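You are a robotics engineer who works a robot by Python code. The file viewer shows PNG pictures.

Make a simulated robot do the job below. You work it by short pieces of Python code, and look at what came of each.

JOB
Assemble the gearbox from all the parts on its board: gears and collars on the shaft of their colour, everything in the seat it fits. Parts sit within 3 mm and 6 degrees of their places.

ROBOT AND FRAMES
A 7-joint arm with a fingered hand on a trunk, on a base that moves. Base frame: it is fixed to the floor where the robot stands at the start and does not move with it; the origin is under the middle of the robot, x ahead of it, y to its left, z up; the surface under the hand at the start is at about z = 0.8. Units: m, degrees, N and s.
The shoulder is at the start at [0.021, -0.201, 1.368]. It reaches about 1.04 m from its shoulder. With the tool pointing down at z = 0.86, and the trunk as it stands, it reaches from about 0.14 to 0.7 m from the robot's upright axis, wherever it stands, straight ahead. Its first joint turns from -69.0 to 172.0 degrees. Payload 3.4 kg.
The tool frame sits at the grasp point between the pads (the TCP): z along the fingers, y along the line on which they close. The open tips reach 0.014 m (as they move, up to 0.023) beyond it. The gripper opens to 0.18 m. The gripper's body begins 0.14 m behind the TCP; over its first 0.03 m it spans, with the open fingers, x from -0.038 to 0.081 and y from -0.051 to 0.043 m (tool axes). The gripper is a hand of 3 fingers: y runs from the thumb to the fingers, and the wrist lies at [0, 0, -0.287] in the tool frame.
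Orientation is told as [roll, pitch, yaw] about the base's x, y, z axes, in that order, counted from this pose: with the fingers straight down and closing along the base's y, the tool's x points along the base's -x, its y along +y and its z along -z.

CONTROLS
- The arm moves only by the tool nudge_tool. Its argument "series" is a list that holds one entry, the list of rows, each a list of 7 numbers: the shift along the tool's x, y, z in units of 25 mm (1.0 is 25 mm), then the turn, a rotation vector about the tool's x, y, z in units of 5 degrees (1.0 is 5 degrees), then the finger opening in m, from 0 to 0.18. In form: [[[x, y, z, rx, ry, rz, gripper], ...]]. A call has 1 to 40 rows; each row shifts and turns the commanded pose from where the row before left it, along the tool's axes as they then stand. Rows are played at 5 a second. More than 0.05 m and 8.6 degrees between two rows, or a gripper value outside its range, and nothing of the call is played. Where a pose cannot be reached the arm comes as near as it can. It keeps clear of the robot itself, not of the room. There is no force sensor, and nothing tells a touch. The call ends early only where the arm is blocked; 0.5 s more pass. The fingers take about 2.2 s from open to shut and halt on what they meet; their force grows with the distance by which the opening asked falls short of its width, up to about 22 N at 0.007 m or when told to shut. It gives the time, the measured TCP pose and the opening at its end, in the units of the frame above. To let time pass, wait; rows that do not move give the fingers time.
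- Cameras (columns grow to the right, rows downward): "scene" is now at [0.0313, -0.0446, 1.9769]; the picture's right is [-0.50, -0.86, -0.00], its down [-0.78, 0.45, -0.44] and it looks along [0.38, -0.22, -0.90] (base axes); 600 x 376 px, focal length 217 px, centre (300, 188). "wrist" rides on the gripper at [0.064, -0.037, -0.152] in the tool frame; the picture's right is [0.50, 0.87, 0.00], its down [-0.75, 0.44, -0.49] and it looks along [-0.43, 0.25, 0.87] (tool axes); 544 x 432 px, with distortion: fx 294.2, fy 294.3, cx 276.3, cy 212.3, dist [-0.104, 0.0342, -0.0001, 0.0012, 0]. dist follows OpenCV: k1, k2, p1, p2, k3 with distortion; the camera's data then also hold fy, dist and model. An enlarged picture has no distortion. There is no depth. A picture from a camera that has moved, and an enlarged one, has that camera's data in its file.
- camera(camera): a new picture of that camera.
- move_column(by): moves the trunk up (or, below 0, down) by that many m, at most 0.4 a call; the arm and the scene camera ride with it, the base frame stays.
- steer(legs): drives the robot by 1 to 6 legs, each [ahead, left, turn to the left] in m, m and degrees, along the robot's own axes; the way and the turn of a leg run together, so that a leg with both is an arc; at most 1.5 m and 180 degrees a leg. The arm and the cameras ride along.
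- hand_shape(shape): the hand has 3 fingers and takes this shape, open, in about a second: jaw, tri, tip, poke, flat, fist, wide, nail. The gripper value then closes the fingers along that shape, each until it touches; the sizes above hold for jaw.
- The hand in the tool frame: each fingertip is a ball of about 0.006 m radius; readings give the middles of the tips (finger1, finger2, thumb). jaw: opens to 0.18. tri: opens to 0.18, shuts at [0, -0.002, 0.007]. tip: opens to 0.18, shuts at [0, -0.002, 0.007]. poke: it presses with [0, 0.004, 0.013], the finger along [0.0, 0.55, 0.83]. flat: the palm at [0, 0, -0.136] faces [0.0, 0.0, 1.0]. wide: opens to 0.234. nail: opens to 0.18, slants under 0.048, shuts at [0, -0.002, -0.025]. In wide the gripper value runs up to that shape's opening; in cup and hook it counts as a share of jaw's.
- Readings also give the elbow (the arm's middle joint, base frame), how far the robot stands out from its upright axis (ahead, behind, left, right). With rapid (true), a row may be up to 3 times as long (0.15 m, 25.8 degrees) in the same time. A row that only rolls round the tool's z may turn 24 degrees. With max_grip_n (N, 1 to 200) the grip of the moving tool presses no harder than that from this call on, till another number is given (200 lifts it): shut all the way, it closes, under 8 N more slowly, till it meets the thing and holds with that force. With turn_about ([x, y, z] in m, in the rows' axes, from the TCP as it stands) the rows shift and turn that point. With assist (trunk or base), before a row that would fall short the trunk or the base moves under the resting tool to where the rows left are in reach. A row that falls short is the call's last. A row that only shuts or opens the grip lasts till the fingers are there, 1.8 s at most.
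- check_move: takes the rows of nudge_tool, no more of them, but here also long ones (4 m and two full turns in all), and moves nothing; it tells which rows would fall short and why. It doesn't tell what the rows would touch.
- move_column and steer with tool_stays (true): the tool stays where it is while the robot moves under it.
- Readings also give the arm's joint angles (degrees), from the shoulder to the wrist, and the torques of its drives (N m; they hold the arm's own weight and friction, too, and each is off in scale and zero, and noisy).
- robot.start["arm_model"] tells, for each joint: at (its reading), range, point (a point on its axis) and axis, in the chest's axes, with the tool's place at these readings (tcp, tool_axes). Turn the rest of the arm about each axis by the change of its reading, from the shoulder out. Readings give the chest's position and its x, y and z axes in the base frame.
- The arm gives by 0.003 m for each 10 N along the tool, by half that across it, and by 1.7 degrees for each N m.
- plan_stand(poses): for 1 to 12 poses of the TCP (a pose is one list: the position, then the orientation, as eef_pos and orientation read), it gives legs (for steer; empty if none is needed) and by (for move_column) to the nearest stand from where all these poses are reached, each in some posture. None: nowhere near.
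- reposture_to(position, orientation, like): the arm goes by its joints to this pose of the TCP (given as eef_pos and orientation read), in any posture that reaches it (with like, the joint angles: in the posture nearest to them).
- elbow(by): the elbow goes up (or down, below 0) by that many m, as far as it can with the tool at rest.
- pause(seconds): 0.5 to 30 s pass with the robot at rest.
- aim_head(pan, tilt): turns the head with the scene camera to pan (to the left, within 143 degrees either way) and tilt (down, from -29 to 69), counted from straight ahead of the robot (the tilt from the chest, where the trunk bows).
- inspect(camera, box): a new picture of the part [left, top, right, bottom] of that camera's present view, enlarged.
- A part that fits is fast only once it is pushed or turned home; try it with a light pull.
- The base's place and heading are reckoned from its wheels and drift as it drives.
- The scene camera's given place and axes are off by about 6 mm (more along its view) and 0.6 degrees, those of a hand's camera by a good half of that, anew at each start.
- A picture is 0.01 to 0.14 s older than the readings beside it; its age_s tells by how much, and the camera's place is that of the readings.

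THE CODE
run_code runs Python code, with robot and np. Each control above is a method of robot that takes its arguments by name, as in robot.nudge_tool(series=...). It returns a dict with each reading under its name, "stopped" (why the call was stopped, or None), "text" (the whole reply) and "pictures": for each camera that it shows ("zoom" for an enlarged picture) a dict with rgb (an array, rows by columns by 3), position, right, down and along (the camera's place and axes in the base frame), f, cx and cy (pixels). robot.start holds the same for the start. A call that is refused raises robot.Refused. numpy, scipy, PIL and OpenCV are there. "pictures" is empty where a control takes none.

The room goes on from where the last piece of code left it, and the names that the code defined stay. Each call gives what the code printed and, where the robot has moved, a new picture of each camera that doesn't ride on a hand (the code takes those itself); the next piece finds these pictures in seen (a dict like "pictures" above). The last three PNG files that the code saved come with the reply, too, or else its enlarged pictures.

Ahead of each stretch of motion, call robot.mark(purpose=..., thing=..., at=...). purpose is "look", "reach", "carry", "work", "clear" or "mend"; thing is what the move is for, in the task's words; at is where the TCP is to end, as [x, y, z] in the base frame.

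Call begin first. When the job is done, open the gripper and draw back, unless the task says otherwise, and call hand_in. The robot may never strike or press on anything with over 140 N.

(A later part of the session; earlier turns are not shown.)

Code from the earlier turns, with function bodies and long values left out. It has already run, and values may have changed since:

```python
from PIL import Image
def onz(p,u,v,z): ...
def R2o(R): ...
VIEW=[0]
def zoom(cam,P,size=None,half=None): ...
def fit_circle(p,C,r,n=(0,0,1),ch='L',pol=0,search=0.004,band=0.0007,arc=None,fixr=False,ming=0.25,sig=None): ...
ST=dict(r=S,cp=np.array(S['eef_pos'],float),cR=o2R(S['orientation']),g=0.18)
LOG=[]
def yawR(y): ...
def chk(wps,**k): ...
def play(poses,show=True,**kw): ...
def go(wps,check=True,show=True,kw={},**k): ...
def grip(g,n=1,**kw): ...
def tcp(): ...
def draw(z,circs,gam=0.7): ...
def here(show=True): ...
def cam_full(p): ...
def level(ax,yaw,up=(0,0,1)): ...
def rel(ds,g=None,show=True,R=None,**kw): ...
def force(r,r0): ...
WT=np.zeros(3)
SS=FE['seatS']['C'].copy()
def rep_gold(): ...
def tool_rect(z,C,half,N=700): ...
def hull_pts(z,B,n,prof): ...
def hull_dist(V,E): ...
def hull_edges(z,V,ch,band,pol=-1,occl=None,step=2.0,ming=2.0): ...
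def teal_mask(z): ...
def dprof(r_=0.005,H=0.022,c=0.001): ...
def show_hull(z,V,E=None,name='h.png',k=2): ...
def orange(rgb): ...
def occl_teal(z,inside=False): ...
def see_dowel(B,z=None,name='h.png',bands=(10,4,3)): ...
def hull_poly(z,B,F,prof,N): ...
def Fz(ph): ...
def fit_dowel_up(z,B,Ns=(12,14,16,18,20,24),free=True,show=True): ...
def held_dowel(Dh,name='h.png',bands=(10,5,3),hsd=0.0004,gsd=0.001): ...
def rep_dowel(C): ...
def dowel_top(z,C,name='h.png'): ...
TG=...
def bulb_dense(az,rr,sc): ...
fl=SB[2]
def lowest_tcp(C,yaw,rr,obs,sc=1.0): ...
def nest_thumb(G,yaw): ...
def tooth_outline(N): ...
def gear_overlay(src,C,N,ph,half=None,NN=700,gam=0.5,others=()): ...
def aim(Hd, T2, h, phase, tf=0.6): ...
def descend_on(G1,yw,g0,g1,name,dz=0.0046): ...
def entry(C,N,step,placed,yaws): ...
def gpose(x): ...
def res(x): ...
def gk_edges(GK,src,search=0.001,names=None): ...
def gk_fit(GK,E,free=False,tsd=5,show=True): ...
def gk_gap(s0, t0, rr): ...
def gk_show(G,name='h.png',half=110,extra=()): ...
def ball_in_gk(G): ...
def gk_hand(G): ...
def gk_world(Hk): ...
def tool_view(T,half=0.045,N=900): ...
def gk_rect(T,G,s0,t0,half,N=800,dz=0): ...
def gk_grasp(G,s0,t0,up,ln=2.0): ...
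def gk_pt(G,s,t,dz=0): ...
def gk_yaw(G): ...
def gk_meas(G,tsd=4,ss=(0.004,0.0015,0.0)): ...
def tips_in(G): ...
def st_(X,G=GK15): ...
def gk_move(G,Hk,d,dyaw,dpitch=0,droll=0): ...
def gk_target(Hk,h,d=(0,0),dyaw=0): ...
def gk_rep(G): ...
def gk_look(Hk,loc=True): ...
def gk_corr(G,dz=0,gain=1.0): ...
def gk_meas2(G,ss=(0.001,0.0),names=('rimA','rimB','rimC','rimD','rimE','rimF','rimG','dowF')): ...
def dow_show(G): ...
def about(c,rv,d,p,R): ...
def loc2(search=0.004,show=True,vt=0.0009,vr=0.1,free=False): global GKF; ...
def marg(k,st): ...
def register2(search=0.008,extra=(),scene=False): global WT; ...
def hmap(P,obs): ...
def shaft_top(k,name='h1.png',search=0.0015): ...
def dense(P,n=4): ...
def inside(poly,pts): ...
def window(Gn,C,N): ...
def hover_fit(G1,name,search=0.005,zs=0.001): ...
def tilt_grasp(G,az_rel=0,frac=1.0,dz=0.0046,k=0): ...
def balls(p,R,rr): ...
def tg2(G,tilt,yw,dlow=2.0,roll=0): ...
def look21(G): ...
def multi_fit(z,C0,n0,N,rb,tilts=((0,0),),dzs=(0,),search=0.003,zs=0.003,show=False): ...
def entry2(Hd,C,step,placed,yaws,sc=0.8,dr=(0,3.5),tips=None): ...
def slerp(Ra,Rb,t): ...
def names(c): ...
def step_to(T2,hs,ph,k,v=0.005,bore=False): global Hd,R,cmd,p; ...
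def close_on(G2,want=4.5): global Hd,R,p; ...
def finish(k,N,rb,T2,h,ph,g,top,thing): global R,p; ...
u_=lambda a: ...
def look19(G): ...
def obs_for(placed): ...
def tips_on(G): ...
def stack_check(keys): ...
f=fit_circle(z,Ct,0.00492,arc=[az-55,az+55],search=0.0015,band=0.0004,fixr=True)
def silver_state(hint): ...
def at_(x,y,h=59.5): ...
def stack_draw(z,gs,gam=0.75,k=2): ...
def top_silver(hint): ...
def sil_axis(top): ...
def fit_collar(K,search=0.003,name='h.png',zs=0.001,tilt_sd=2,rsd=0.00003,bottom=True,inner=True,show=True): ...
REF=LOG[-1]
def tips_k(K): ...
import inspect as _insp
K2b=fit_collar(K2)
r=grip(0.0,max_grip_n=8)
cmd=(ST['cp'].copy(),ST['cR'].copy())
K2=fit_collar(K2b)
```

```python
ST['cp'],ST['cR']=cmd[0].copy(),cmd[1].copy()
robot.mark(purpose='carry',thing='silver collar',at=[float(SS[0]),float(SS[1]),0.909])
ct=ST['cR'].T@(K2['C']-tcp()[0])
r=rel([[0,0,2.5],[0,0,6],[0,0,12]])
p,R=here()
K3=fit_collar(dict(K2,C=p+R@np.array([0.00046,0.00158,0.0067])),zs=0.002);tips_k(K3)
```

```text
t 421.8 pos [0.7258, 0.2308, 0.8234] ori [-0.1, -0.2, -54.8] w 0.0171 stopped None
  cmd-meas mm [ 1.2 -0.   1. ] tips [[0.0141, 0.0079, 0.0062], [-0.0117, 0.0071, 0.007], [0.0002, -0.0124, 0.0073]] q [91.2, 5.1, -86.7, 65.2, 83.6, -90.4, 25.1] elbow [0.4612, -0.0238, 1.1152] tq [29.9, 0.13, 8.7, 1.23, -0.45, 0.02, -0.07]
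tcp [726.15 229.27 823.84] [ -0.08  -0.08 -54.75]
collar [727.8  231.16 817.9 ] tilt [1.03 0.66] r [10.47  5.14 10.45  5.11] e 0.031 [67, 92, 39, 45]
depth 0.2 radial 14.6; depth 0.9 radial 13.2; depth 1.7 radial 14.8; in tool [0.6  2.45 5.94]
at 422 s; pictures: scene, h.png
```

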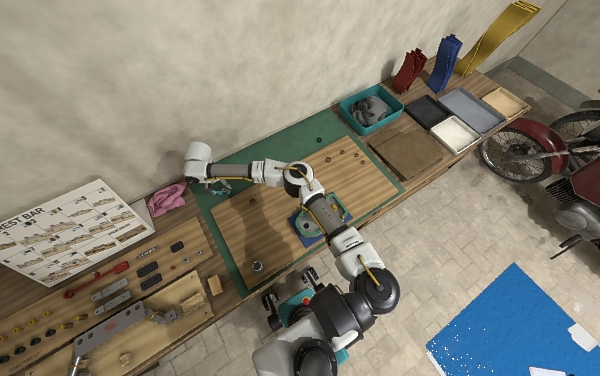

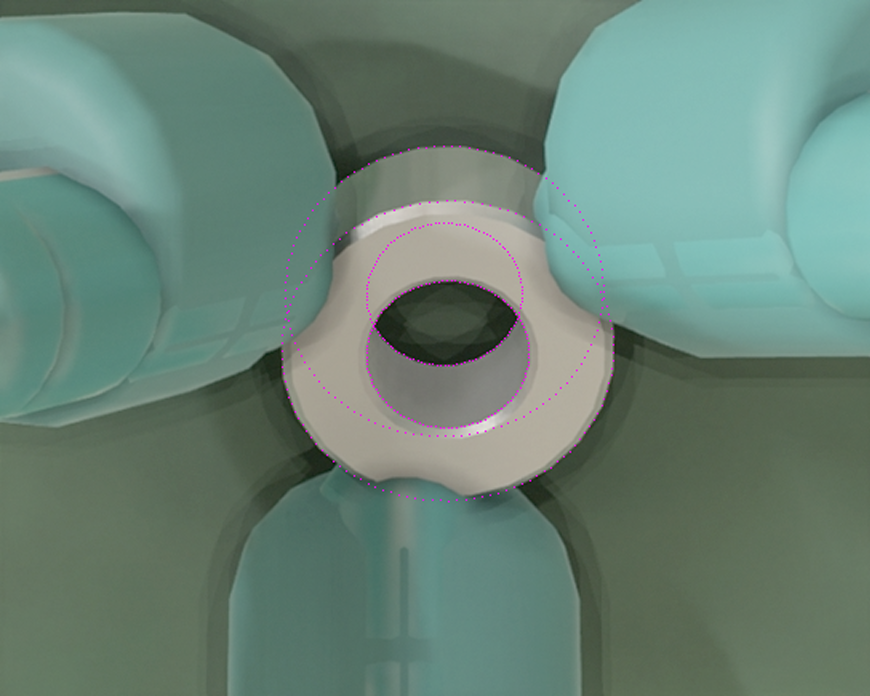

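```python
r=robot.camera(camera='wrist');print(r['text'][:600])
p,R=here()
K3=fit_collar(K3,zs=0.002);print(np.round(R.T@(K3['C']-p)*1000,2))
print(WT, TG.keys())
for k in ['bcol','topS','topB','drum','seatD']: print(k,TG[k])
```

```text
taken
tcp [726.15 229.27 823.84] [ -0.08  -0.08 -54.75]
collar [727.76 231.15 818.01] tilt [1.02 0.7 ] r [10.47  5.13 10.45  5.11] e 0.028 [66, 89, 38, 45]
[0.62 2.41 5.83]
[ 0.00041397 -0.00056843 -0.00161153] dict_keys(['s18', 'seatS', 'b24', 'seatB', 's21', 'b18', 's24', 'scol', 'bcol', 'drum', 'seatD', 'b21', 'b21t', 'topS', 'topB'])
bcol [([0.768, -0.328, 0.813], array([[-0.76604444,  0.64278761,  0.        ],
       [ 0.64278761,  0.76604444,  0.        ],
       [ 0.        ,  0.        , -1.        ]])), ([0.768, -0.328, 0.85], array([[-0.76604444,  0.64278761,  0.        ],
       [ 0.64278761,  0.76604444,  0.        ],
       [ 0.        ,  0.        , -1.        ]]))]
topS [([0.3825, -0.071, 0.905], array([[-0.54463904,  0.83867057,  0.        ],
       [ 0.83867057,  0.54463904,  0.        ],
       [ 0.        ,  0.        , -1.        ]])), ([0.3825, -0.071, 0.94], array([[-0.54463904,  0.83867057,  0.        ],
       [ 0.83867057,  0.54463904,  0.        ],
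       [ 0.        ,  0.        , -1.        ]]))]
topB [([0.385, -0.113, 0.905], array([[-0.92718385,  0.37460659,  0.        ],
       [ 0.37460659,  0.92718385,  0.        ],
       [ 0.        ,  0.        , -1.        ]])), ([0.385, -0.113, 0.94], array([[-0.92718385,  0.37460659,  0.        ],
       [ 0.37460659,  0.92718385,  0.        ],
       [ 0.        ,  0.        , -1.        ]]))]
drum [([0.325, 0.235, 0.895], array([[-0.54463904,  0.83867057,  0.        ],
       [ 0.83867057,  0.54463904,  0.        ],
       [ 0.        ,  0.        , -1.        ]])), ([0.325, 0.235, 0.97], array([[-0.54463904,  0.83867057,  0.        ],
       [ 0.83867057,  0.54463904,  0.        ],
       [ 0.        ,  0.        , -1.        ]]))]
seatD [([0.38, -0.02, 0.915], array([[-0.54463904,  0.83867057,  0.        ],
       [ 0.83867057,  0.54463904,  0.        ],
       [ 0.        ,  0.        , -1.        ]])), ([0.38, -0.02, 0.97], array([[-0.54463904,  0.83867057,  0.        ],
       [ 0.83867057,  0.54463904,  0.        ],
       [ 0.        ,  0.        , -1.        ]]))]
at 422 s; pictures: h.png
```

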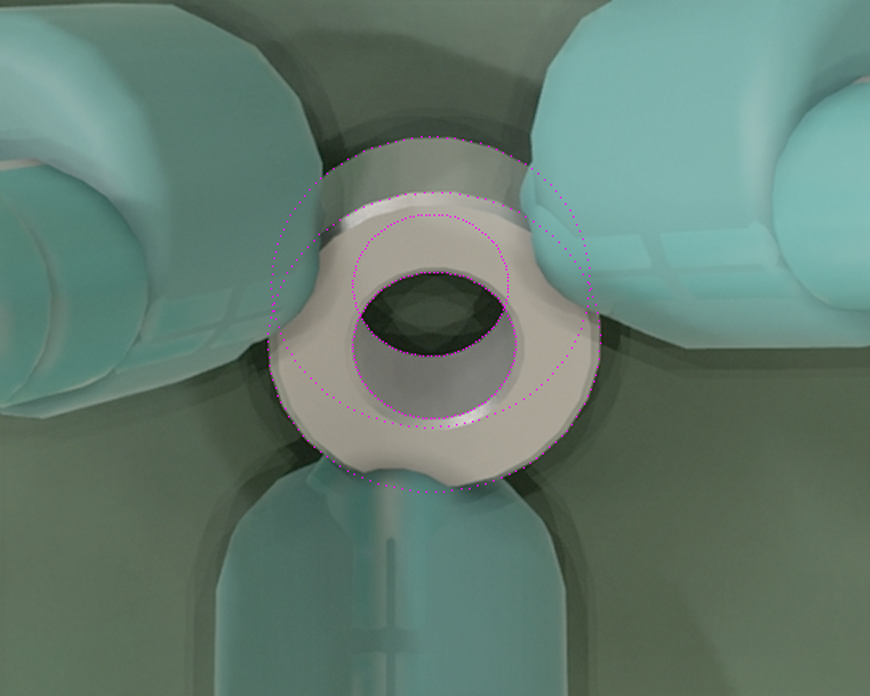

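```python
ST['cp'],ST['cR']=cmd[0]+[0,0,0.012],cmd[1].copy()
KT=dict(c=R.T@(K3['C']-p),n=R.T@K3['n'])
Rl=level(KT['n'],-57);print(R2o(Rl))
r=go([((0.722,0.230,0.89),),((0.4285,0.179,0.955),Rl)],v=0.04,blend=0.05)
p,R=here(False)
K3=fit_collar(dict(K3,C=p+R@KT['c'],n=R@KT['n']),zs=0.002);print(np.round(R.T@(K3['C']-p)*1000,2))
print(LOG[-1]['robot x, y, heading'])
```

```text
[  1.15749526  -0.10277156 -57.00103814]
t 424.8 pos [0.4274, 0.1796, 0.9545] ori [1.0, -0.4, -56.6] w 0.0158 stopped None
  cmd-meas mm [ 1.1 -0.6  0.5] tips [[0.0139, 0.0083, 0.0064], [-0.0124, 0.0082, 0.0064], [-0.0002, -0.0113, 0.007]] q [100.3, 28.6, -75.7, 134.1, 102.3, -99.5, 74.0] elbow [0.431, -0.1814, 1.1804] tq [20.2, -0.09, 8.8, -1.21, -0.44, 0.01, -0.04]
collar [428.84 181.06 947.78] tilt [-0.36  0.99] r [10.44  5.16 10.46  5.12] e 0.039 [71, 87, 40, 42]
[0.95 3.22 6.35]
[0.0214, 0.1743, 0.2]
at 425 s; pictures: scene, h.png
```

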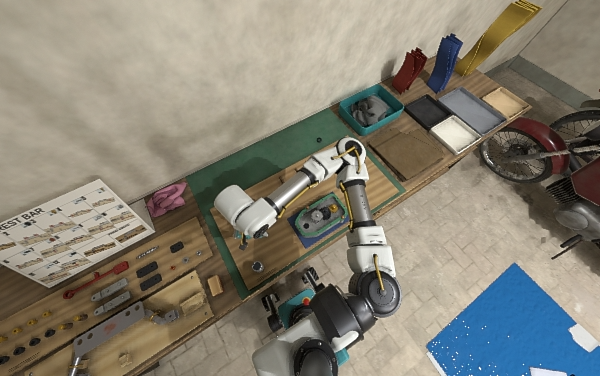

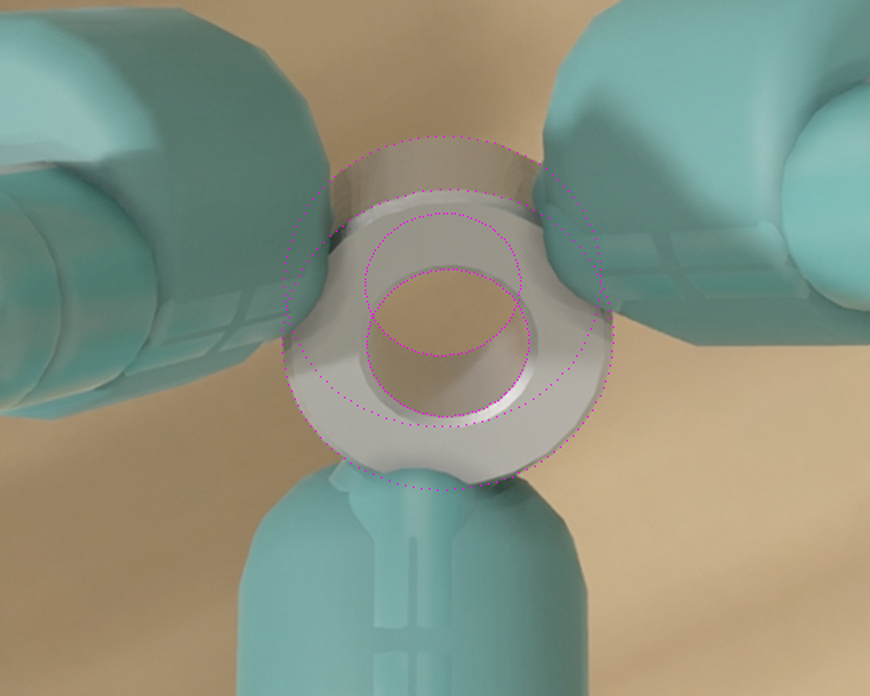

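```python
ST['cp'],ST['cR']=np.array((0.4285,0.179,0.955)),Rl
r=grip(0.0,max_grip_n=5)
p,R=here(False)
K3=fit_collar(K3,zs=0.002);print(np.round(R.T@(K3['C']-p)*1000,2));tips_k(K3)
```

```text
t 425.7 pos [0.4272, 0.1795, 0.9541] ori [1.0, -0.4, -56.6] w 0.0159 stopped None
  cmd-meas mm [ 1.3 -0.5  0.9] tips [[0.0139, 0.0083, 0.0064], [-0.0124, 0.0082, 0.0064], [-0.0006, -0.0133, 0.0064]] q [100.2, 28.6, -75.8, 134.1, 102.3, -99.5, 74.0] elbow [0.428, -0.1825, 1.179] tq [20.27, 0.18, 8.86, -1.4, -0.49, 0.05, -0.05]
collar [428.   180.34 947.35] tilt [-1.42  0.28] r [10.44  5.16 10.45  5.12] e 0.036 [68, 92, 43, 42]
[0.78 2.24 6.43]
depth -0.2 radial 14.5; depth 0.1 radial 14.5; depth -0.0 radial 15.6; in tool [0.78 2.24 6.43]
at 426 s; pictures: scene, h.png
```

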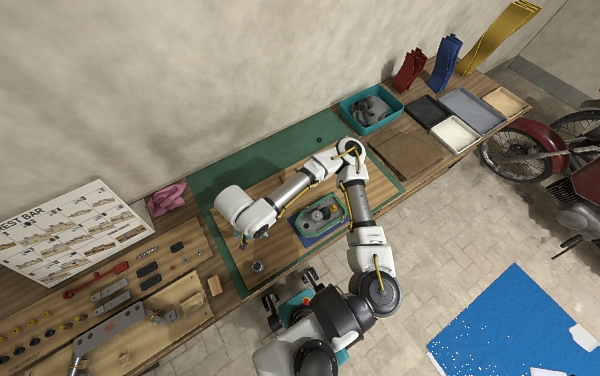

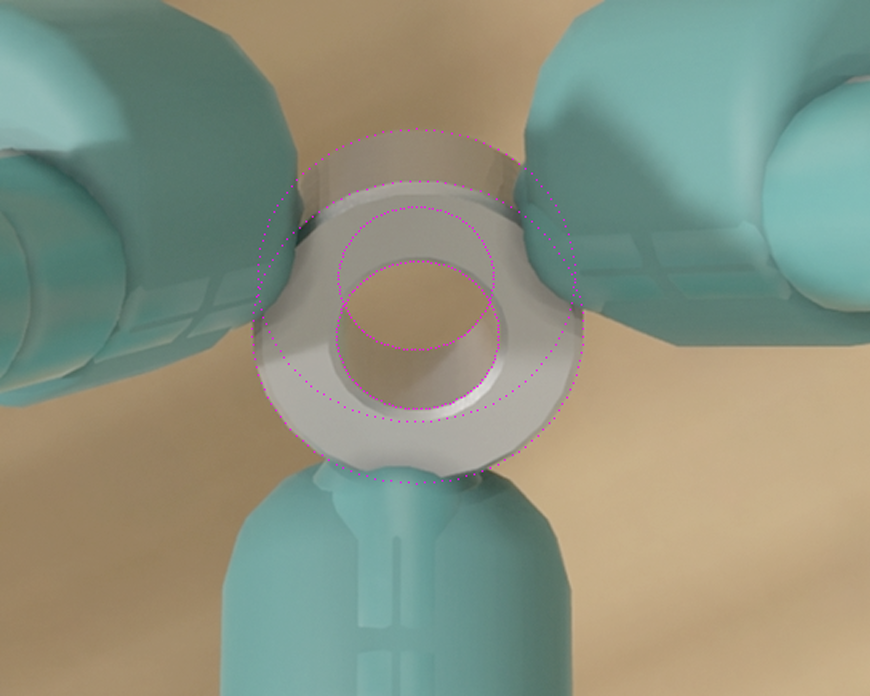

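```python
r=robot.steer(legs=[[-0.047,-0.249,0]])
ST['r']=r;VIEW[0]+=1;LOG.append({k:v for k,v in r.items() if k!='pictures'})
print(r['text'][:900])
rr=robot.camera(camera='wrist');Image.fromarray(rr['pictures']['wrist']['rgb']).save('a.png')
p,R=here()
K3=fit_collar(dict(K3,C=p+R@np.array([0.00078,0.00224,0.00643]),n=R@KT['n']),zs=0.002);print(np.round(R.T@(K3['C']-p)*1000,2));tips_k(K3)
```

```text
t: 427.6
eef_pos: [0.3813, -0.0634, 0.9544]
orientation: [0.8, -0.6, -56.7]
width: 0.0164
shape: jaw
fingertips: [[0.0139, 0.0083, 0.0064], [-0.0124, 0.0082, 0.0064], [-0.0006, -0.0133, 0.0064]]
joint angles: [100.4, 27.7, -76.0, 133.6, 102.3, -99.6, 74.3]
joint torques: [20.12, 1.17, 9.41, -1.05, -0.39, 0.15, -0.08]
elbow: [0.386, -0.4217, 1.1797]
trunk travel left (down, up): [-0.257, 0.286]
robot x, y, heading: [-0.0274, -0.0748, 0.5]
stands out: [0.484, 0.287, 0.269, 0.428]
chest position: [0.0125, -0.0752, 1.1506]
chest axes: [[0.9928, 0.0081, -0.1193], [-0.0078, 1.0, 0.003], [0.1194, -0.002, 0.9928]]
head pan, tilt: [-30.2, 63.8]
tcp [380.64 -65.46 954.34] [  0.67  -0.62 -56.8 ]
collar [382.71 -63.18 948.32] tilt [1.27 3.33] r [10.39  5.12 10.49  5.15] e 0.1 [46, 66, 41, 37]
[0.84 2.91 6.04]
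depth -0.3 radial 14.1; depth 0.4 radial 14.3; depth 1.4 radial 16.2; in tool [0.84 2.91 6.04]
at 428 s; pictures: scene, a.png, h.png
```

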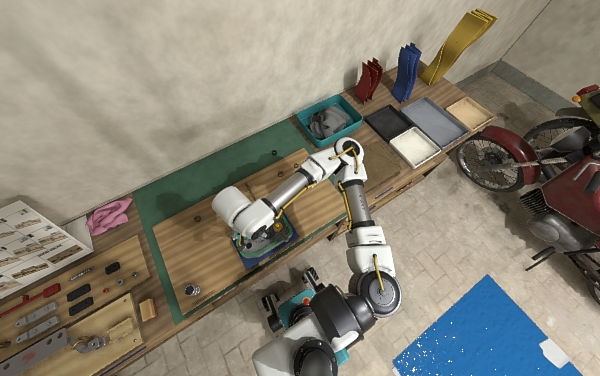

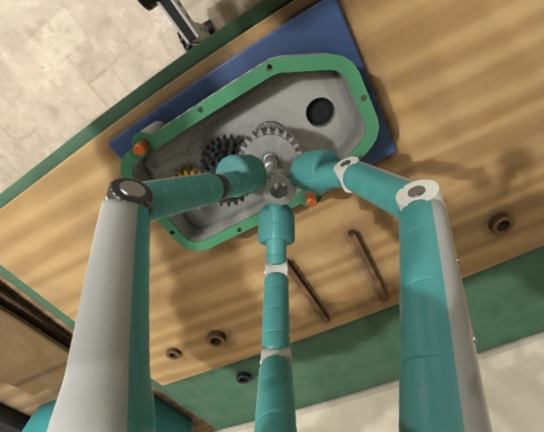

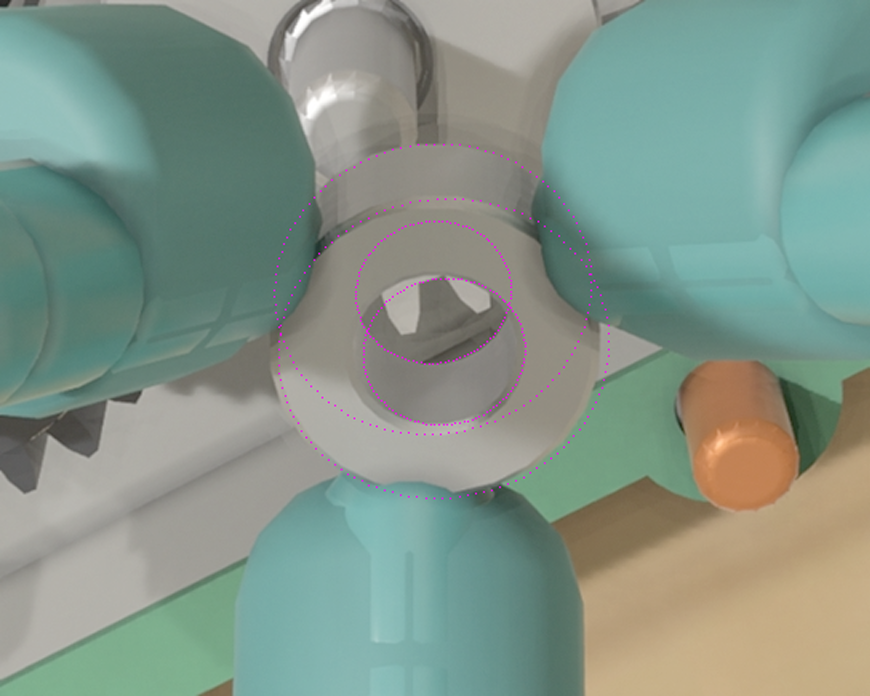

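```python
register2(search=0.008,extra=('seatD',))
register2(search=0.002,extra=('seatD',))
p,R=loc2(search=0.002)
nT=R.T@np.array([np.sin(np.radians(-1.2)),np.sin(np.radians(0.2)),1])
K3=fit_collar(dict(K3,C=p+R@np.array([0.00078,0.00224,0.00643]),n=R@nT),search=0.0003,zs=0.0005);print(np.round(R.T@(K3['C']-p)*1000,2));tips_k(K3)
```

```text
wrist rimA [-1.5  0.6]; wrist rimC [-1.4  1. ]; wrist rimD [-1.7  1.3]; wrist rimE [-1.6  1.5]; wrist rimF [-1.4  1.6]; wrist seatD [-1.5  1.6]; 
shift [ 1.5 -1.3] 0.05 res 1.2
wrist rimA [ 0.1 -0.6]; wrist rimC [ 0.2 -0.2]; wrist rimD [-0.2 -0.1]; wrist rimE [-0.1  0.2]; wrist rimF [0.  0.3]; wrist seatD [-0.1  0.3]; 
shift [ 0. -0.] 0.01 res 1.2
loc {'At': 0.9, 'Ab': 0.6, 'Ct': 0.3, 'Cb': 0.5, 'Dt': 0.2, 'Db': 0.2, 'Et': 0.6, 'Eb': 0.3, 'Ft': 0.1, 'Fb': 0.0, 'Gt': 0.2, 'seatD': 0.5} dv [-0.8 -0.4  0.8] [-0.05  0.14  0.06] 
 tcp [382.16 -67.13 953.52] [  0.83  -0.58 -56.73] 
collar [383.96 -65.41 947.22] tilt [-1.4   0.22] r [10.45  5.15 10.45  5.11] e 0.058 [60, 84, 40, 38]
[0.52 2.36 6.34]
depth 0.0 radial 14.6; depth 0.2 radial 14.2; depth 0.0 radial 15.7; in tool [0.52 2.36 6.34]
at 428 s; pictures: h.png
```

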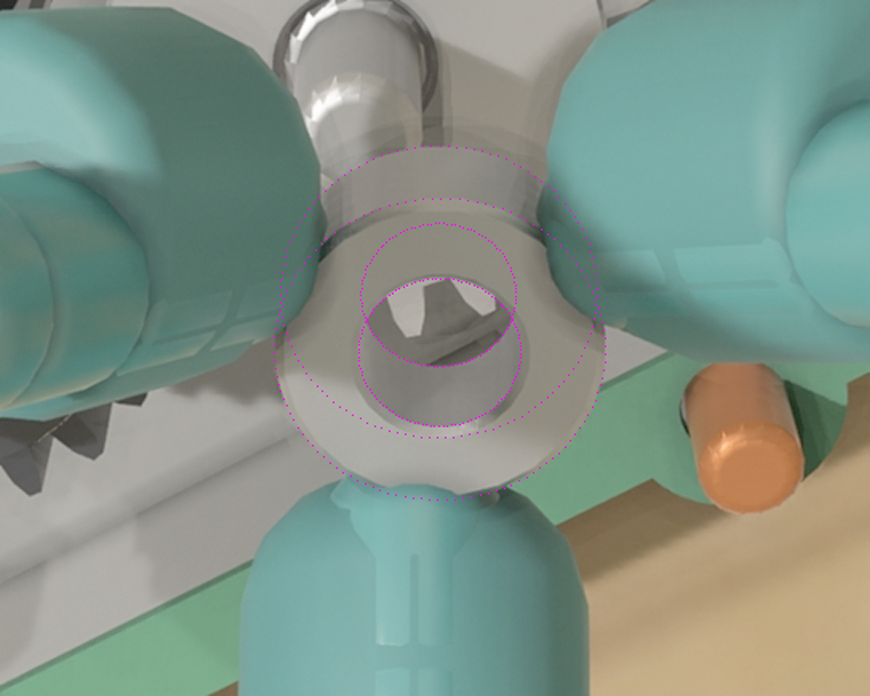

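```python
KT=dict(c=R.T@(K3['C']-p),n=R.T@K3['n'])
Rl=level(KT['n'],-57);print(R2o(Rl))
def tcp_for(Ctop,Rw): return np.array(Ctop)-Rw@KT['c']
Ttop=np.array([SS[0]-0.0001,SS[1]+0.0001,fl+0.0704])
r=go([(tcp_for(Ttop+[0,0,0.022],Rl),Rl),(tcp_for(Ttop+[0,0,0.0115],Rl),Rl)],v=0.015,v1=0.004)
REF=LOG[-1]
p,R=loc2(search=0.002)
K3=fit_collar(dict(K3,C=p+R@KT['c'],n=R@KT['n']),search=0.0003,zs=0.0005);print(np.round(R.T@(K3['C']-p)*1000,2))
print('bottom - shaft top',np.round((K3['C']-K3['n']*0.01-Ttop)*1000,2))
```

```text
[ -0.21564901   0.37002112 -57.00069634]
t 428.8 pos [0.3794, -0.0712, 0.9281] ori [0.0, 0.4, -56.7] w 0.0164 stopped None
  cmd-meas mm [ 1.4 -1.8 -2.2] tips [[0.0139, 0.0083, 0.0064], [-0.0124, 0.0082, 0.0064], [-0.0006, -0.0133, 0.0064]] q [97.4, 29.7, -77.8, 134.9, 99.3, -98.2, 73.1] elbow [0.3822, -0.4358, 1.1588] tq [20.38, 0.97, 8.65, -0.19, -0.52, 0.12, -0.06]
loc {'At': 0.8, 'Ab': 0.7, 'Ct': 0.3, 'Cb': 0.4, 'Dt': 0.2, 'Db': 0.2, 'Et': 0.6, 'Eb': 0.2, 'Ft': 0.1, 'Fb': 0.1, 'Gt': 0.6, 'seatD': 0.4} dv [-2.2 -2.  -0. ] [-0.    0.09  0.05] 
 tcp [380.51 -76.56 926.63] [  0.08   0.41 -56.76] 
collar [382.15 -74.78 920.37] tilt [-0.27 -0.07] r [10.45  5.14 10.46  5.13] e 0.035 [68, 96, 42, 41]
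[0.55 2.34 6.27]
bottom - shaft top [-0.25 -3.54  2.33]
at 429 s; pictures: scene, h.png
```

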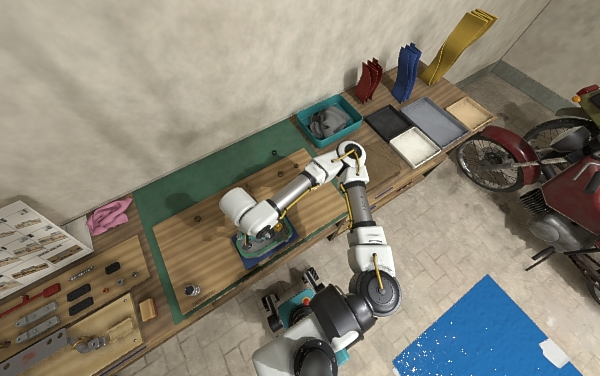

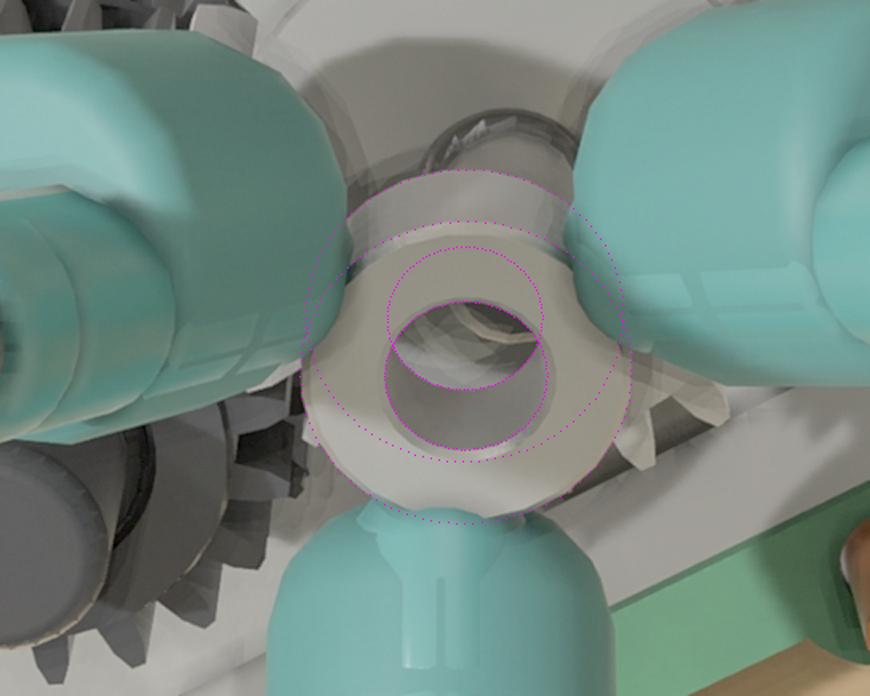

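```python
d=-(K3['C']-K3['n']*0.01-Ttop)*1000
r=rel([[d[0]*0.6,d[1]*0.6,-0.3],[d[0],d[1],-0.7]])
REF=LOG[-1]
p,R=loc2(search=0.002)
K3=fit_collar(dict(K3,C=p+R@KT['c'],n=R@KT['n']),search=0.0003,zs=0.0005);print(np.round(R.T@(K3['C']-p)*1000,2))
print('bottom - shaft top',np.round((K3['C']-K3['n']*0.01-Ttop)*1000,2))
```

```text
t 429.5 pos [0.3801, -0.0693, 0.9266] ori [0.0, 0.4, -56.7] w 0.0164 stopped None
  cmd-meas mm [ 0.7 -3.7 -0.7] tips [[0.0139, 0.0083, 0.0064], [-0.0124, 0.0082, 0.0064], [-0.0006, -0.0133, 0.0064]] q [97.3, 29.3, -78.0, 134.6, 99.1, -98.2, 73.2] elbow [0.3823, -0.4322, 1.1586] tq [20.81, -0.02, 8.42, -1.26, -0.57, 0.09, 0.0]
loc {'At': 0.9, 'Ab': 0.6, 'Ct': 0.2, 'Cb': 0.5, 'Dt': 0.2, 'Db': 0.1, 'Et': 0.7, 'Eb': 0.2, 'Ft': 0.1, 'Fb': 0.1, 'seatD': 0.5} dv [-1.6 -1.5  0.5] [-0.03 -0.03  0.02] 
 tcp [380.93 -73.52 925.44] [ 5.000e-02  3.900e-01 -5.676e+01] 
collar [382.57 -71.73 919.21] tilt [-0.24 -0.06] r [10.44  5.14 10.47  5.13] e 0.032 [65, 104, 43, 41]
[0.56 2.35 6.23]
bottom - shaft top [ 0.16 -0.49  1.17]
at 430 s; pictures: scene, h.png
```

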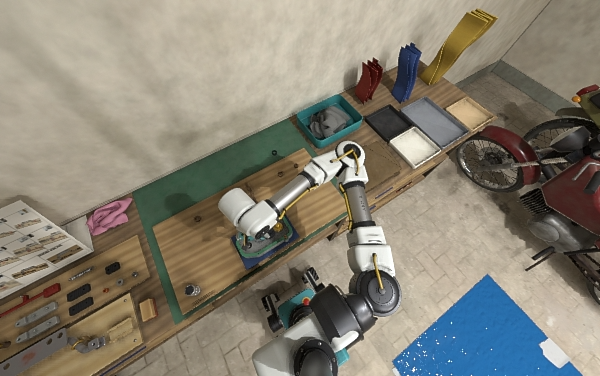

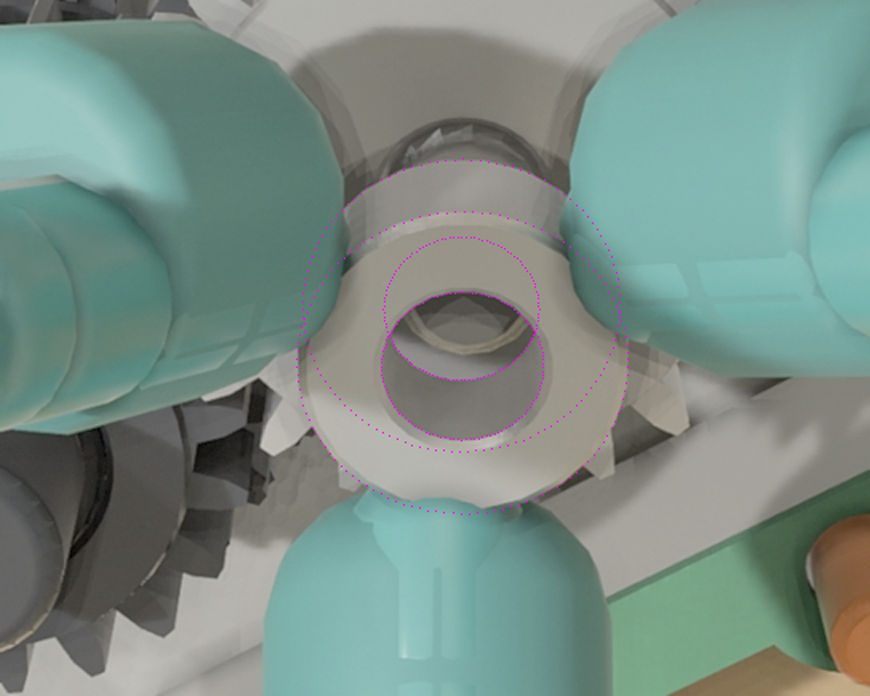

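```python
r=rel([[-0.15,0.35,-1.5],[-0.15,0.35,-3.5],[-0.15,0.35,-5.5],[-0.15,0.35,-7.5]])
cmd=(ST['cp'].copy(),ST['cR'].copy())
print('F',force(LOG[-1],REF))
p,R=loc2(search=0.002)
K3=fit_collar(dict(K3,C=p+R@KT['c'],n=R@KT['n']),search=0.0003,zs=0.0005,bottom=False);print(np.round(R.T@(K3['C']-p)*1000,2))
print('bottom - shaft top',np.round((K3['C']-K3['n']*0.01-Ttop)*1000,2),'cmd-meas',np.round((cmd[0]-p)*1000,2))
```

```text
t 430.8 pos [0.3801, -0.0694, 0.9194] ori [0.0, 0.4, -56.7] w 0.0163 stopped None
  cmd-meas mm [ 0.7 -3.8 -1.5] tips [[0.0139, 0.0083, 0.0064], [-0.0124, 0.0082, 0.0064], [-0.0006, -0.0133, 0.0064]] q [96.6, 29.2, -78.7, 134.8, 97.9, -97.9, 73.3] elbow [0.3842, -0.4293, 1.1527] tq [20.44, 0.06, 8.41, -0.87, -0.54, 0.21, -0.08]
F [ 0.2 -0.4  0.5]
loc {'At': 0.7, 'Ab': 0.5, 'Ct': 0.3, 'Cb': 0.4, 'Dt': 0.3, 'Db': 0.2, 'Et': 0.6, 'Eb': 0.2, 'Ft': 0.2, 'Fb': 0.1, 'seatD': 0.5} dv [-2.  -0.1 -0.6] [-0.07  0.05  0.01] 
 tcp [380.73 -72.56 917.7 ] [ 1.000e-02  4.100e-01 -5.677e+01] 
collar [382.35 -70.81 911.38] tilt [-0.24  0.09] r [10.45  5.14] e 0.028 [67, 120]
[0.53 2.31 6.32]
bottom - shaft top [-0.06  0.41 -6.66] cmd-meas [ 0.05 -0.61  0.24]
at 431 s; pictures: scene, h.png
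```

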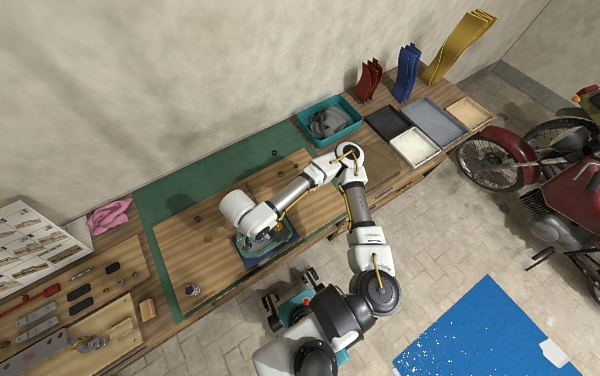

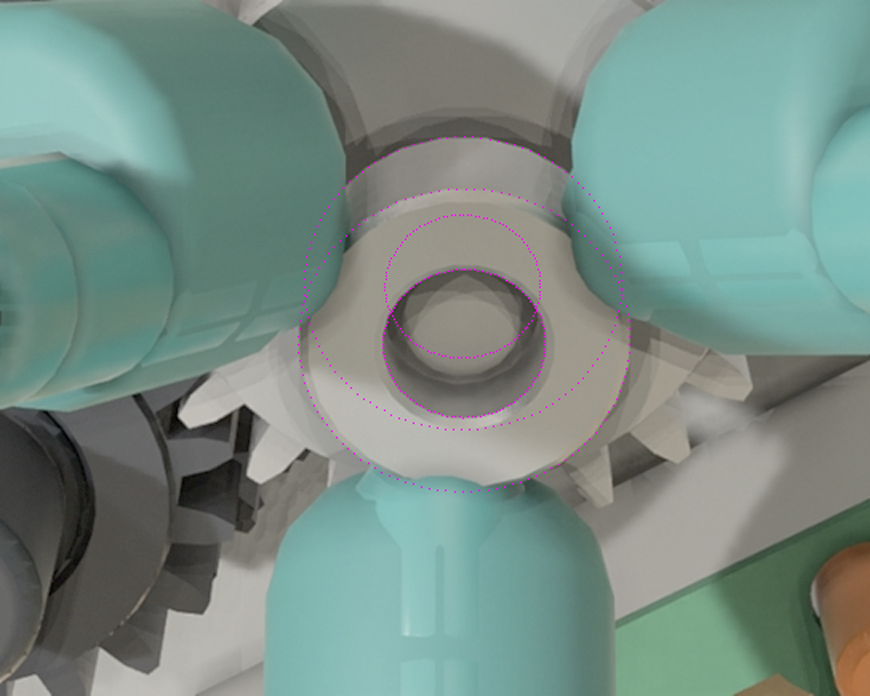

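```python
r=rel([[0,-0.15,-2.5],[0,-0.25,-5],[0,-0.25,-7.3],[0,-0.25,-8.9]])
cmd=(ST['cp'].copy(),ST['cR'].copy())
print('F',force(LOG[-1],REF))
p,R=loc2(search=0.002)
K3=fit_collar(dict(K3,C=p+R@KT['c'],n=R@KT['n']),search=0.0003,zs=0.0005,bottom=False,inner=False);print(np.round(R.T@(K3['C']-p)*1000,2))
print('collar top h',np.round((K3['C']-[SS[0],SS[1],fl])*1000,2),'cmd-meas',np.round((cmd[0]-p)*1000,2))
```

```text
t 432.0 pos [0.3791, -0.0685, 0.9115] ori [0.0, 0.4, -56.7] w 0.0157 stopped None
  cmd-meas mm [ 1.6 -4.3 -2.7] tips [[0.0138, 0.0083, 0.0067], [-0.0124, 0.0082, 0.0064], [-0.0006, -0.0133, 0.0064]] q [95.7, 29.2, -79.6, 135.0, 96.5, -97.5, 73.3] elbow [0.3808, -0.4286, 1.1506] tq [20.06, 0.41, 8.56, -0.42, -0.48, 0.35, 0.02]
F [ 0.5 -0.7  0.6]
loc {'At': 0.8, 'Ab': 0.7, 'Ct': 0.2, 'Cb': 0.4, 'Dt': 0.3, 'Db': 0.2, 'Et': 0.6, 'Eb': 0.2, 'Ft': 0.2, 'Fb': 0.1, 'seatD': 0.5} dv [-1.1 -1.6  1.4] [-0.05  0.04 -0.03] 
 tcp [380.74 -72.26 909.41] [ 4.000e-02  4.300e-01 -5.678e+01] 
collar [382.53 -70.54 901.97] tilt [-1.03 -0.39] r [10.39] e 0.088 [67]
[0.4  2.44 7.44]
collar top h [-2.000e-02  7.900e-01  6.434e+01] cmd-meas [-0.   -0.55 -0.61]
at 432 s; pictures: scene, h.png
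```

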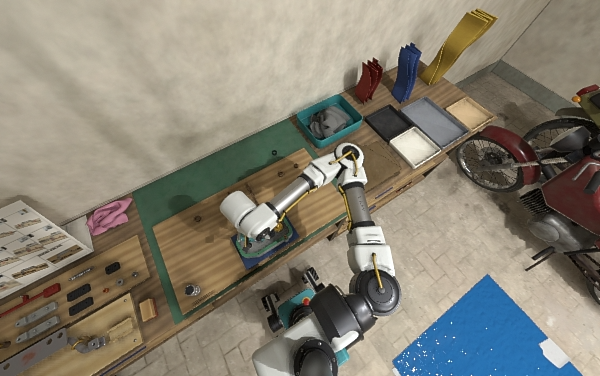

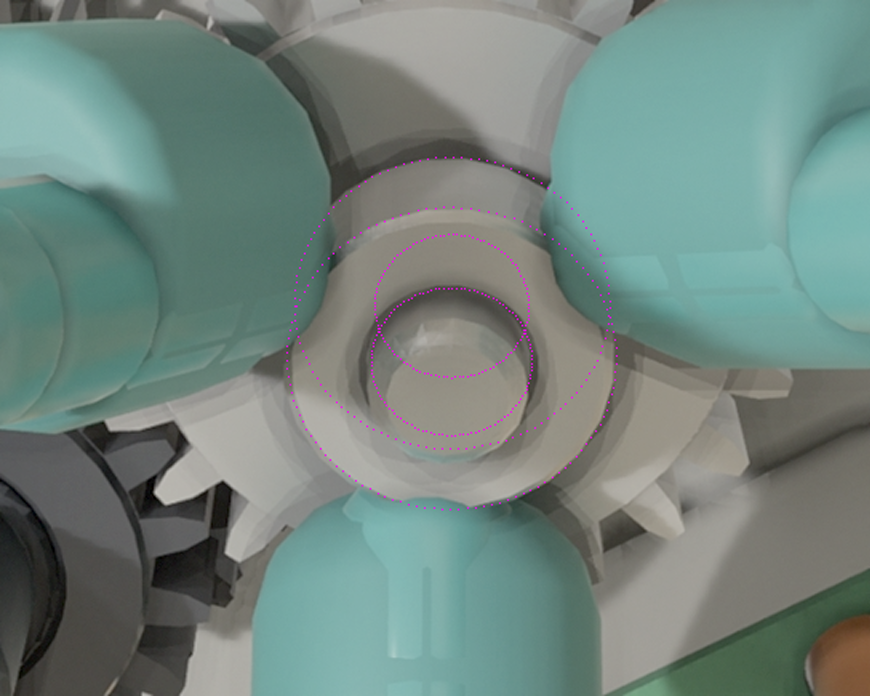

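```python
robot.mark(purpose='work',thing='silver collar',at=[float(p[0]),float(p[1]-0.0006),float(p[2]-0.001)])
r=rel([[0,-0.5,-1.2],[0,-0.6,-2.2]])
cmd=(ST['cp'].copy(),ST['cR'].copy())
print('F',force(LOG[-1],REF))
p,R=loc2(search=0.002)
K3=fit_collar(dict(K3,C=p+R@KT['c'],n=R@KT['n']),search=0.0003,zs=0.0005,bottom=True,inner=False);print(np.round(R.T@(K3['C']-p)*1000,2))
print('collar top h',np.round((K3['C']-[SS[0],SS[1],fl])*1000,2),'cmd-meas',np.round((cmd[0]-p)*1000,2))
```

```text
t 432.6 pos [0.3803, -0.0683, 0.9098] ori [0.0, 0.4, -56.7] w 0.0157 stopped None
  cmd-meas mm [ 0.4 -4.6 -2.6] tips [[0.0138, 0.0083, 0.0067], [-0.0124, 0.0082, 0.0064], [-0.0006, -0.0133, 0.0064]] q [95.6, 29.4, -79.6, 135.1, 96.3, -97.4, 73.3] elbow [0.384, -0.4307, 1.1478] tq [19.86, 0.83, 8.09, -0.18, -0.34, 0.14, -0.1]
F [0.6 0.1 1.2]
loc {'At': 1.0, 'Ab': 0.6, 'Ct': 0.2, 'Cb': 0.5, 'Dt': 0.3, 'Db': 0.2, 'Et': 0.6, 'Eb': 0.2, 'Ft': 0.2, 'Fb': 0.1, 'seatD': 0.6} dv [-2.  -0.6 -0.5] [-0.07  0.11 -0.01] 
 tcp [380.73 -72.67 908.32] [  0.08   0.44 -56.77] 
collar [382.19 -70.85 901.71] tilt [-0.44  0.89] r [10.45 10.45] e 0.047 [70, 34]
[0.67 2.21 6.62]
collar top h [-0.37  0.49 64.07] cmd-meas [ 0.01 -0.19 -1.11]
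at 433 s; pictures: scene, h.png
```

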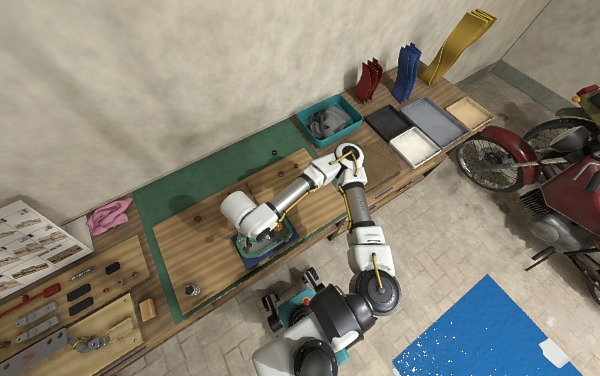

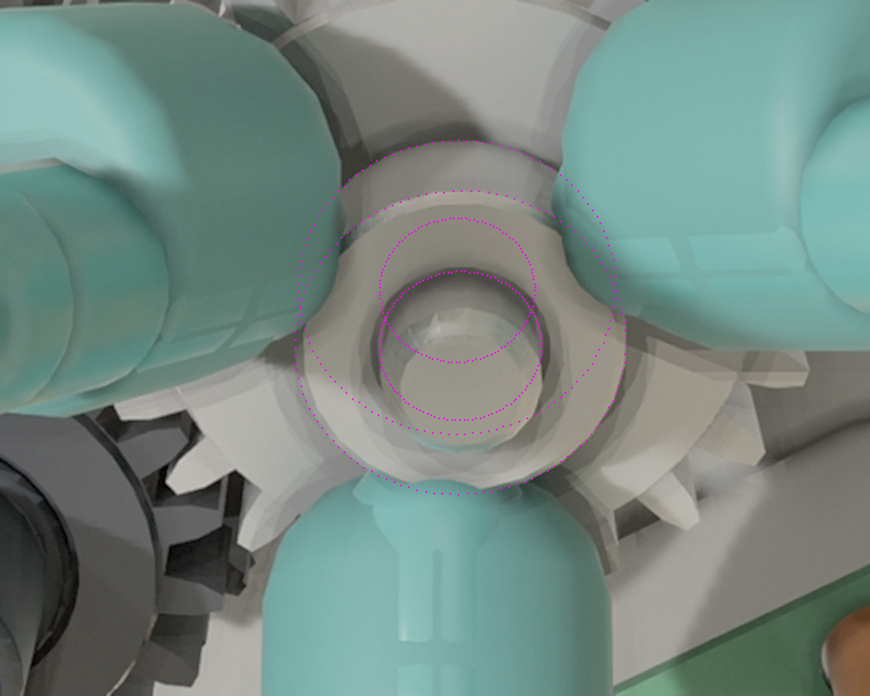

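```python
Cb=np.array([0.7677,-0.3277,0.807])
zs=zoom('scene',Cb,size=0.05);zw=zoom('wrist',Cb,size=0.04)
Image.fromarray(draw(cam_full(zs),[(Cb,0.014),(Cb,0.0086)],gam=0.6)).save('a.png')
Image.fromarray(draw(cam_full(zw),[(Cb,0.014),(Cb,0.0086)],gam=0.6)).save('b.png')
rr=robot.camera(camera='wrist');Image.fromarray(rr['pictures']['wrist']['rgb']).save('c.png')
```

```text
at 433 s; pictures: a.png, b.png, c.png
```

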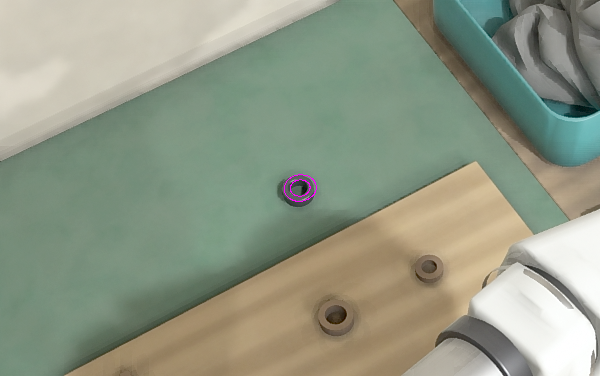

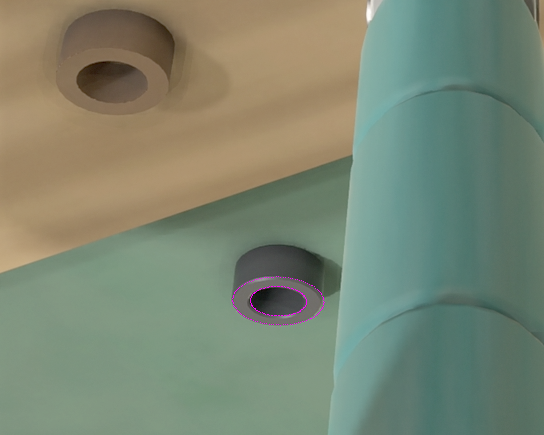

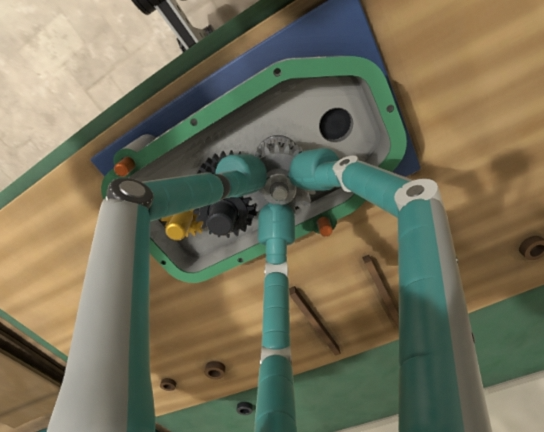

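```python
zw=cam_full(zw)
for uv in [(0,272),(170,216),(350,156)]: print(np.round(onz(zw,uv,0.8115)*1000,1))
KB=dict(C=Cb,n=np.array([0,0,1.]),ro=0.01396,ri=0.00862,h=0.01)
f=fit_circle(zw,Cb-[0,0,0.0005],0.01396,search=0.002,band=0.0006);print(f['C'],f['r'],f['frac'])
for y in (-25,-30,-35,-40):
    try: print(y,chk([(ST['cp']+[0,0,0.04],),((0.74,-0.31,0.90),yawR(y),0.036),((0.7677,-0.3277,0.845),yawR(y),0.036),((0.7677,-0.3277,0.813),)]))
    except Exception as e: print(y,e)
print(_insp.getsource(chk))
```

```text
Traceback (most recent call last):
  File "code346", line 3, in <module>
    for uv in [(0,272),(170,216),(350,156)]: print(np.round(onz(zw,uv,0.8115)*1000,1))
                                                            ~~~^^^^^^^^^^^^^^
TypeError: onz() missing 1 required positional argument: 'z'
at 433 s; pictures: none, as the robot has not moved
```

```python
for uv in [(0,272),(170,216),(350,156)]: print(np.round(onz(zw,uv[0],uv[1],0.8115)*1000,1))
KB=dict(C=Cb,n=np.array([0,0,1.]),ro=0.01396,ri=0.00862,h=0.01)
f=fit_circle(zw,Cb-[0,0,0.0005],0.01396,search=0.002,band=0.0006);print(f['C'],f['r'],f['frac'])
for y in (-25,-30,-35,-40):
    try: print(y,chk([(ST['cp']+[0,0,0.04],),((0.74,-0.31,0.90),yawR(y),0.036),((0.7677,-0.3277,0.845),yawR(y),0.036),((0.7677,-0.3277,0.813),)]))
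    except Exception as e: print(y,e)
```

```text
[ 707.5 -387.8  811.5]
[ 705.1 -327.1  811.5]
[ 702.3 -266.6  811.5]
[ 0.76836907 -0.32859615  0.8065    ] 0.01420367396192867 0.8166666666666667
-25 every row is in reach
-30 every row is in reach
-35 every row is in reach
-40 every row is in reach
at 433 s; pictures: scene
```

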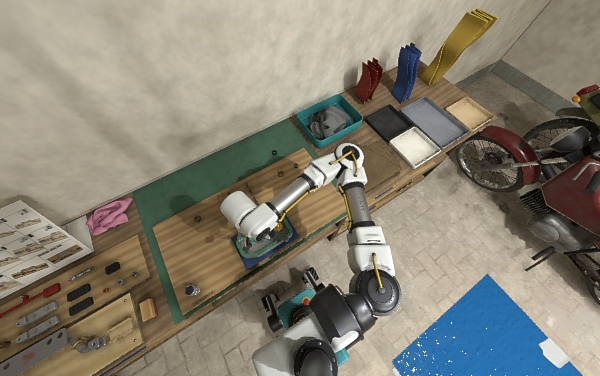

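```python
ST['cp'],ST['cR']=cmd[0].copy(),cmd[1].copy()
robot.mark(purpose='clear',thing='silver collar',at=[float(cmd[0][0]),float(cmd[0][1]),0.94])
p0,R0c=ST['cp'].copy(),ST['cR'].copy()
poses=[(p0+[0,0,0.0012],R0c,0.027),(p0+[0,0,0.0018],R0c,0.027),(p0+[0,0,0.003],R0c,0.027),(p0+[0,0,0.010],R0c,0.027),(p0+[0,0,0.024],R0c,0.027),(p0+[0,0,0.036],R0c,0.027)]
r=play(poses)
p,R=loc2(search=0.003)
KS=fit_collar(dict(K3,C=np.array([SS[0],SS[1],fl+0.0646]),n=np.array([0,0,1.])),search=0.0008,zs=0.001,bottom=True,inner=False)
print('collar top h',np.round((KS['C']-[SS[0],SS[1],fl])*1000,2))
```

```text
t 434.4 pos [0.3798, -0.0705, 0.9436] ori [0.0, 0.4, -56.7] w 0.0276 stopped None
  cmd-meas mm [ 0.9 -2.4 -0.4] tips [[0.0168, 0.0107, 0.0071], [-0.0165, 0.0101, 0.007], [-0.0003, -0.0201, 0.0074]] q [98.7, 29.2, -76.2, 134.1, 101.7, -99.2, 73.3] elbow [0.383, -0.4312, 1.1681] tq [21.06, 0.04, 8.87, -1.63, -0.36, 0.01, -0.07]
loc {'At': 0.8, 'Ab': 0.7, 'Ct': 0.4, 'Cb': 0.3, 'Dt': 0.2, 'Db': 0.1, 'Et': 0.6, 'Eb': 0.3, 'Ft': 0.1, 'Fb': 0.1, 'seatD': 0.4} dv [-1.8 -1.1  0.3] [-0.02  0.02 -0.04] 
 tcp [380.5  -74.12 942.63] [ 1.000e-02  4.100e-01 -5.675e+01] 
collar [382.3  -71.24 901.49] tilt [-0.22  0.53] r [10.45 10.46] e 0.04 [84, 52]
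collar top h [-0.25  0.09 63.85]
at 434 s; pictures: scene, h.png
```

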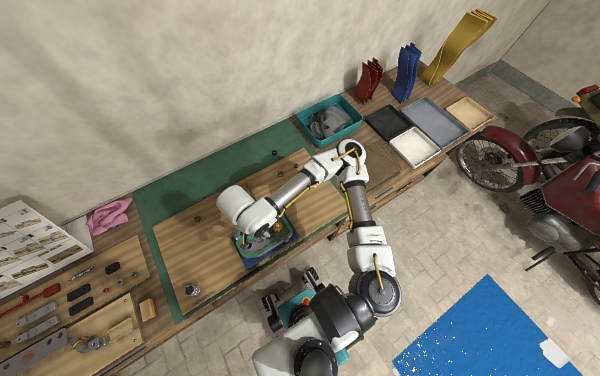

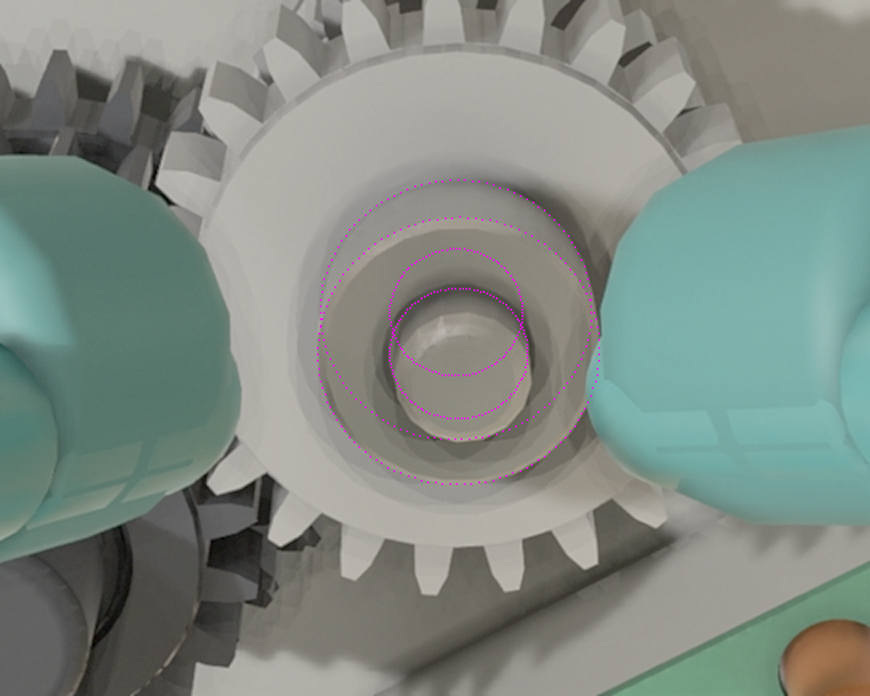

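```python
Cb=np.array([0.7682,-0.3284,0.807])
robot.mark(purpose='reach',thing='black collar',at=[0.7682,-0.3284,0.813])
r=go([((0.47,-0.13,0.948),level(np.array([0,0,-1.]),-50),0.03),((0.762,-0.324,0.875),yawR(-30),0.036),((0.7682,-0.3284,0.832),yawR(-30),0.036)],v=0.045,v1=0.006,blend=0.05)
REF=LOG[-1]
p,R=here()
KB=fit_collar(dict(KB,C=Cb),search=0.004,zs=0.002,rsd=0.0002);tips_k(KB)
```

```text
t 438.3 pos [0.7687, -0.3254, 0.8317] ori [0.0, 0.1, -30.3] w 0.0355 stopped None
  cmd-meas mm [-0.5 -3.   0.3] tips [[0.0211, 0.0121, 0.0064], [-0.0205, 0.0123, 0.0072], [0.0002, -0.0256, 0.0063]] q [91.7, 21.6, -81.8, 46.5, 82.1, -91.3, -34.7] elbow [0.3993, -0.3816, 1.1199] tq [30.82, 1.27, 6.7, 1.54, -0.51, -0.02, -0.02]
tcp [ 771.01 -328.34  832.48] [ -0.11   0.23 -30.36]
collar [ 769.48 -325.58  807.52] tilt [-0.01  0.08] r [13.98  8.65 13.96  8.68] e 0.033 [81, 70, 56, 41]
depth -18.6 radial 21.2; depth -17.6 radial 25.5; depth -18.7 radial 27.4; in tool [ 2.62  1.66 24.96]
at 438 s; pictures: scene, h.png
```

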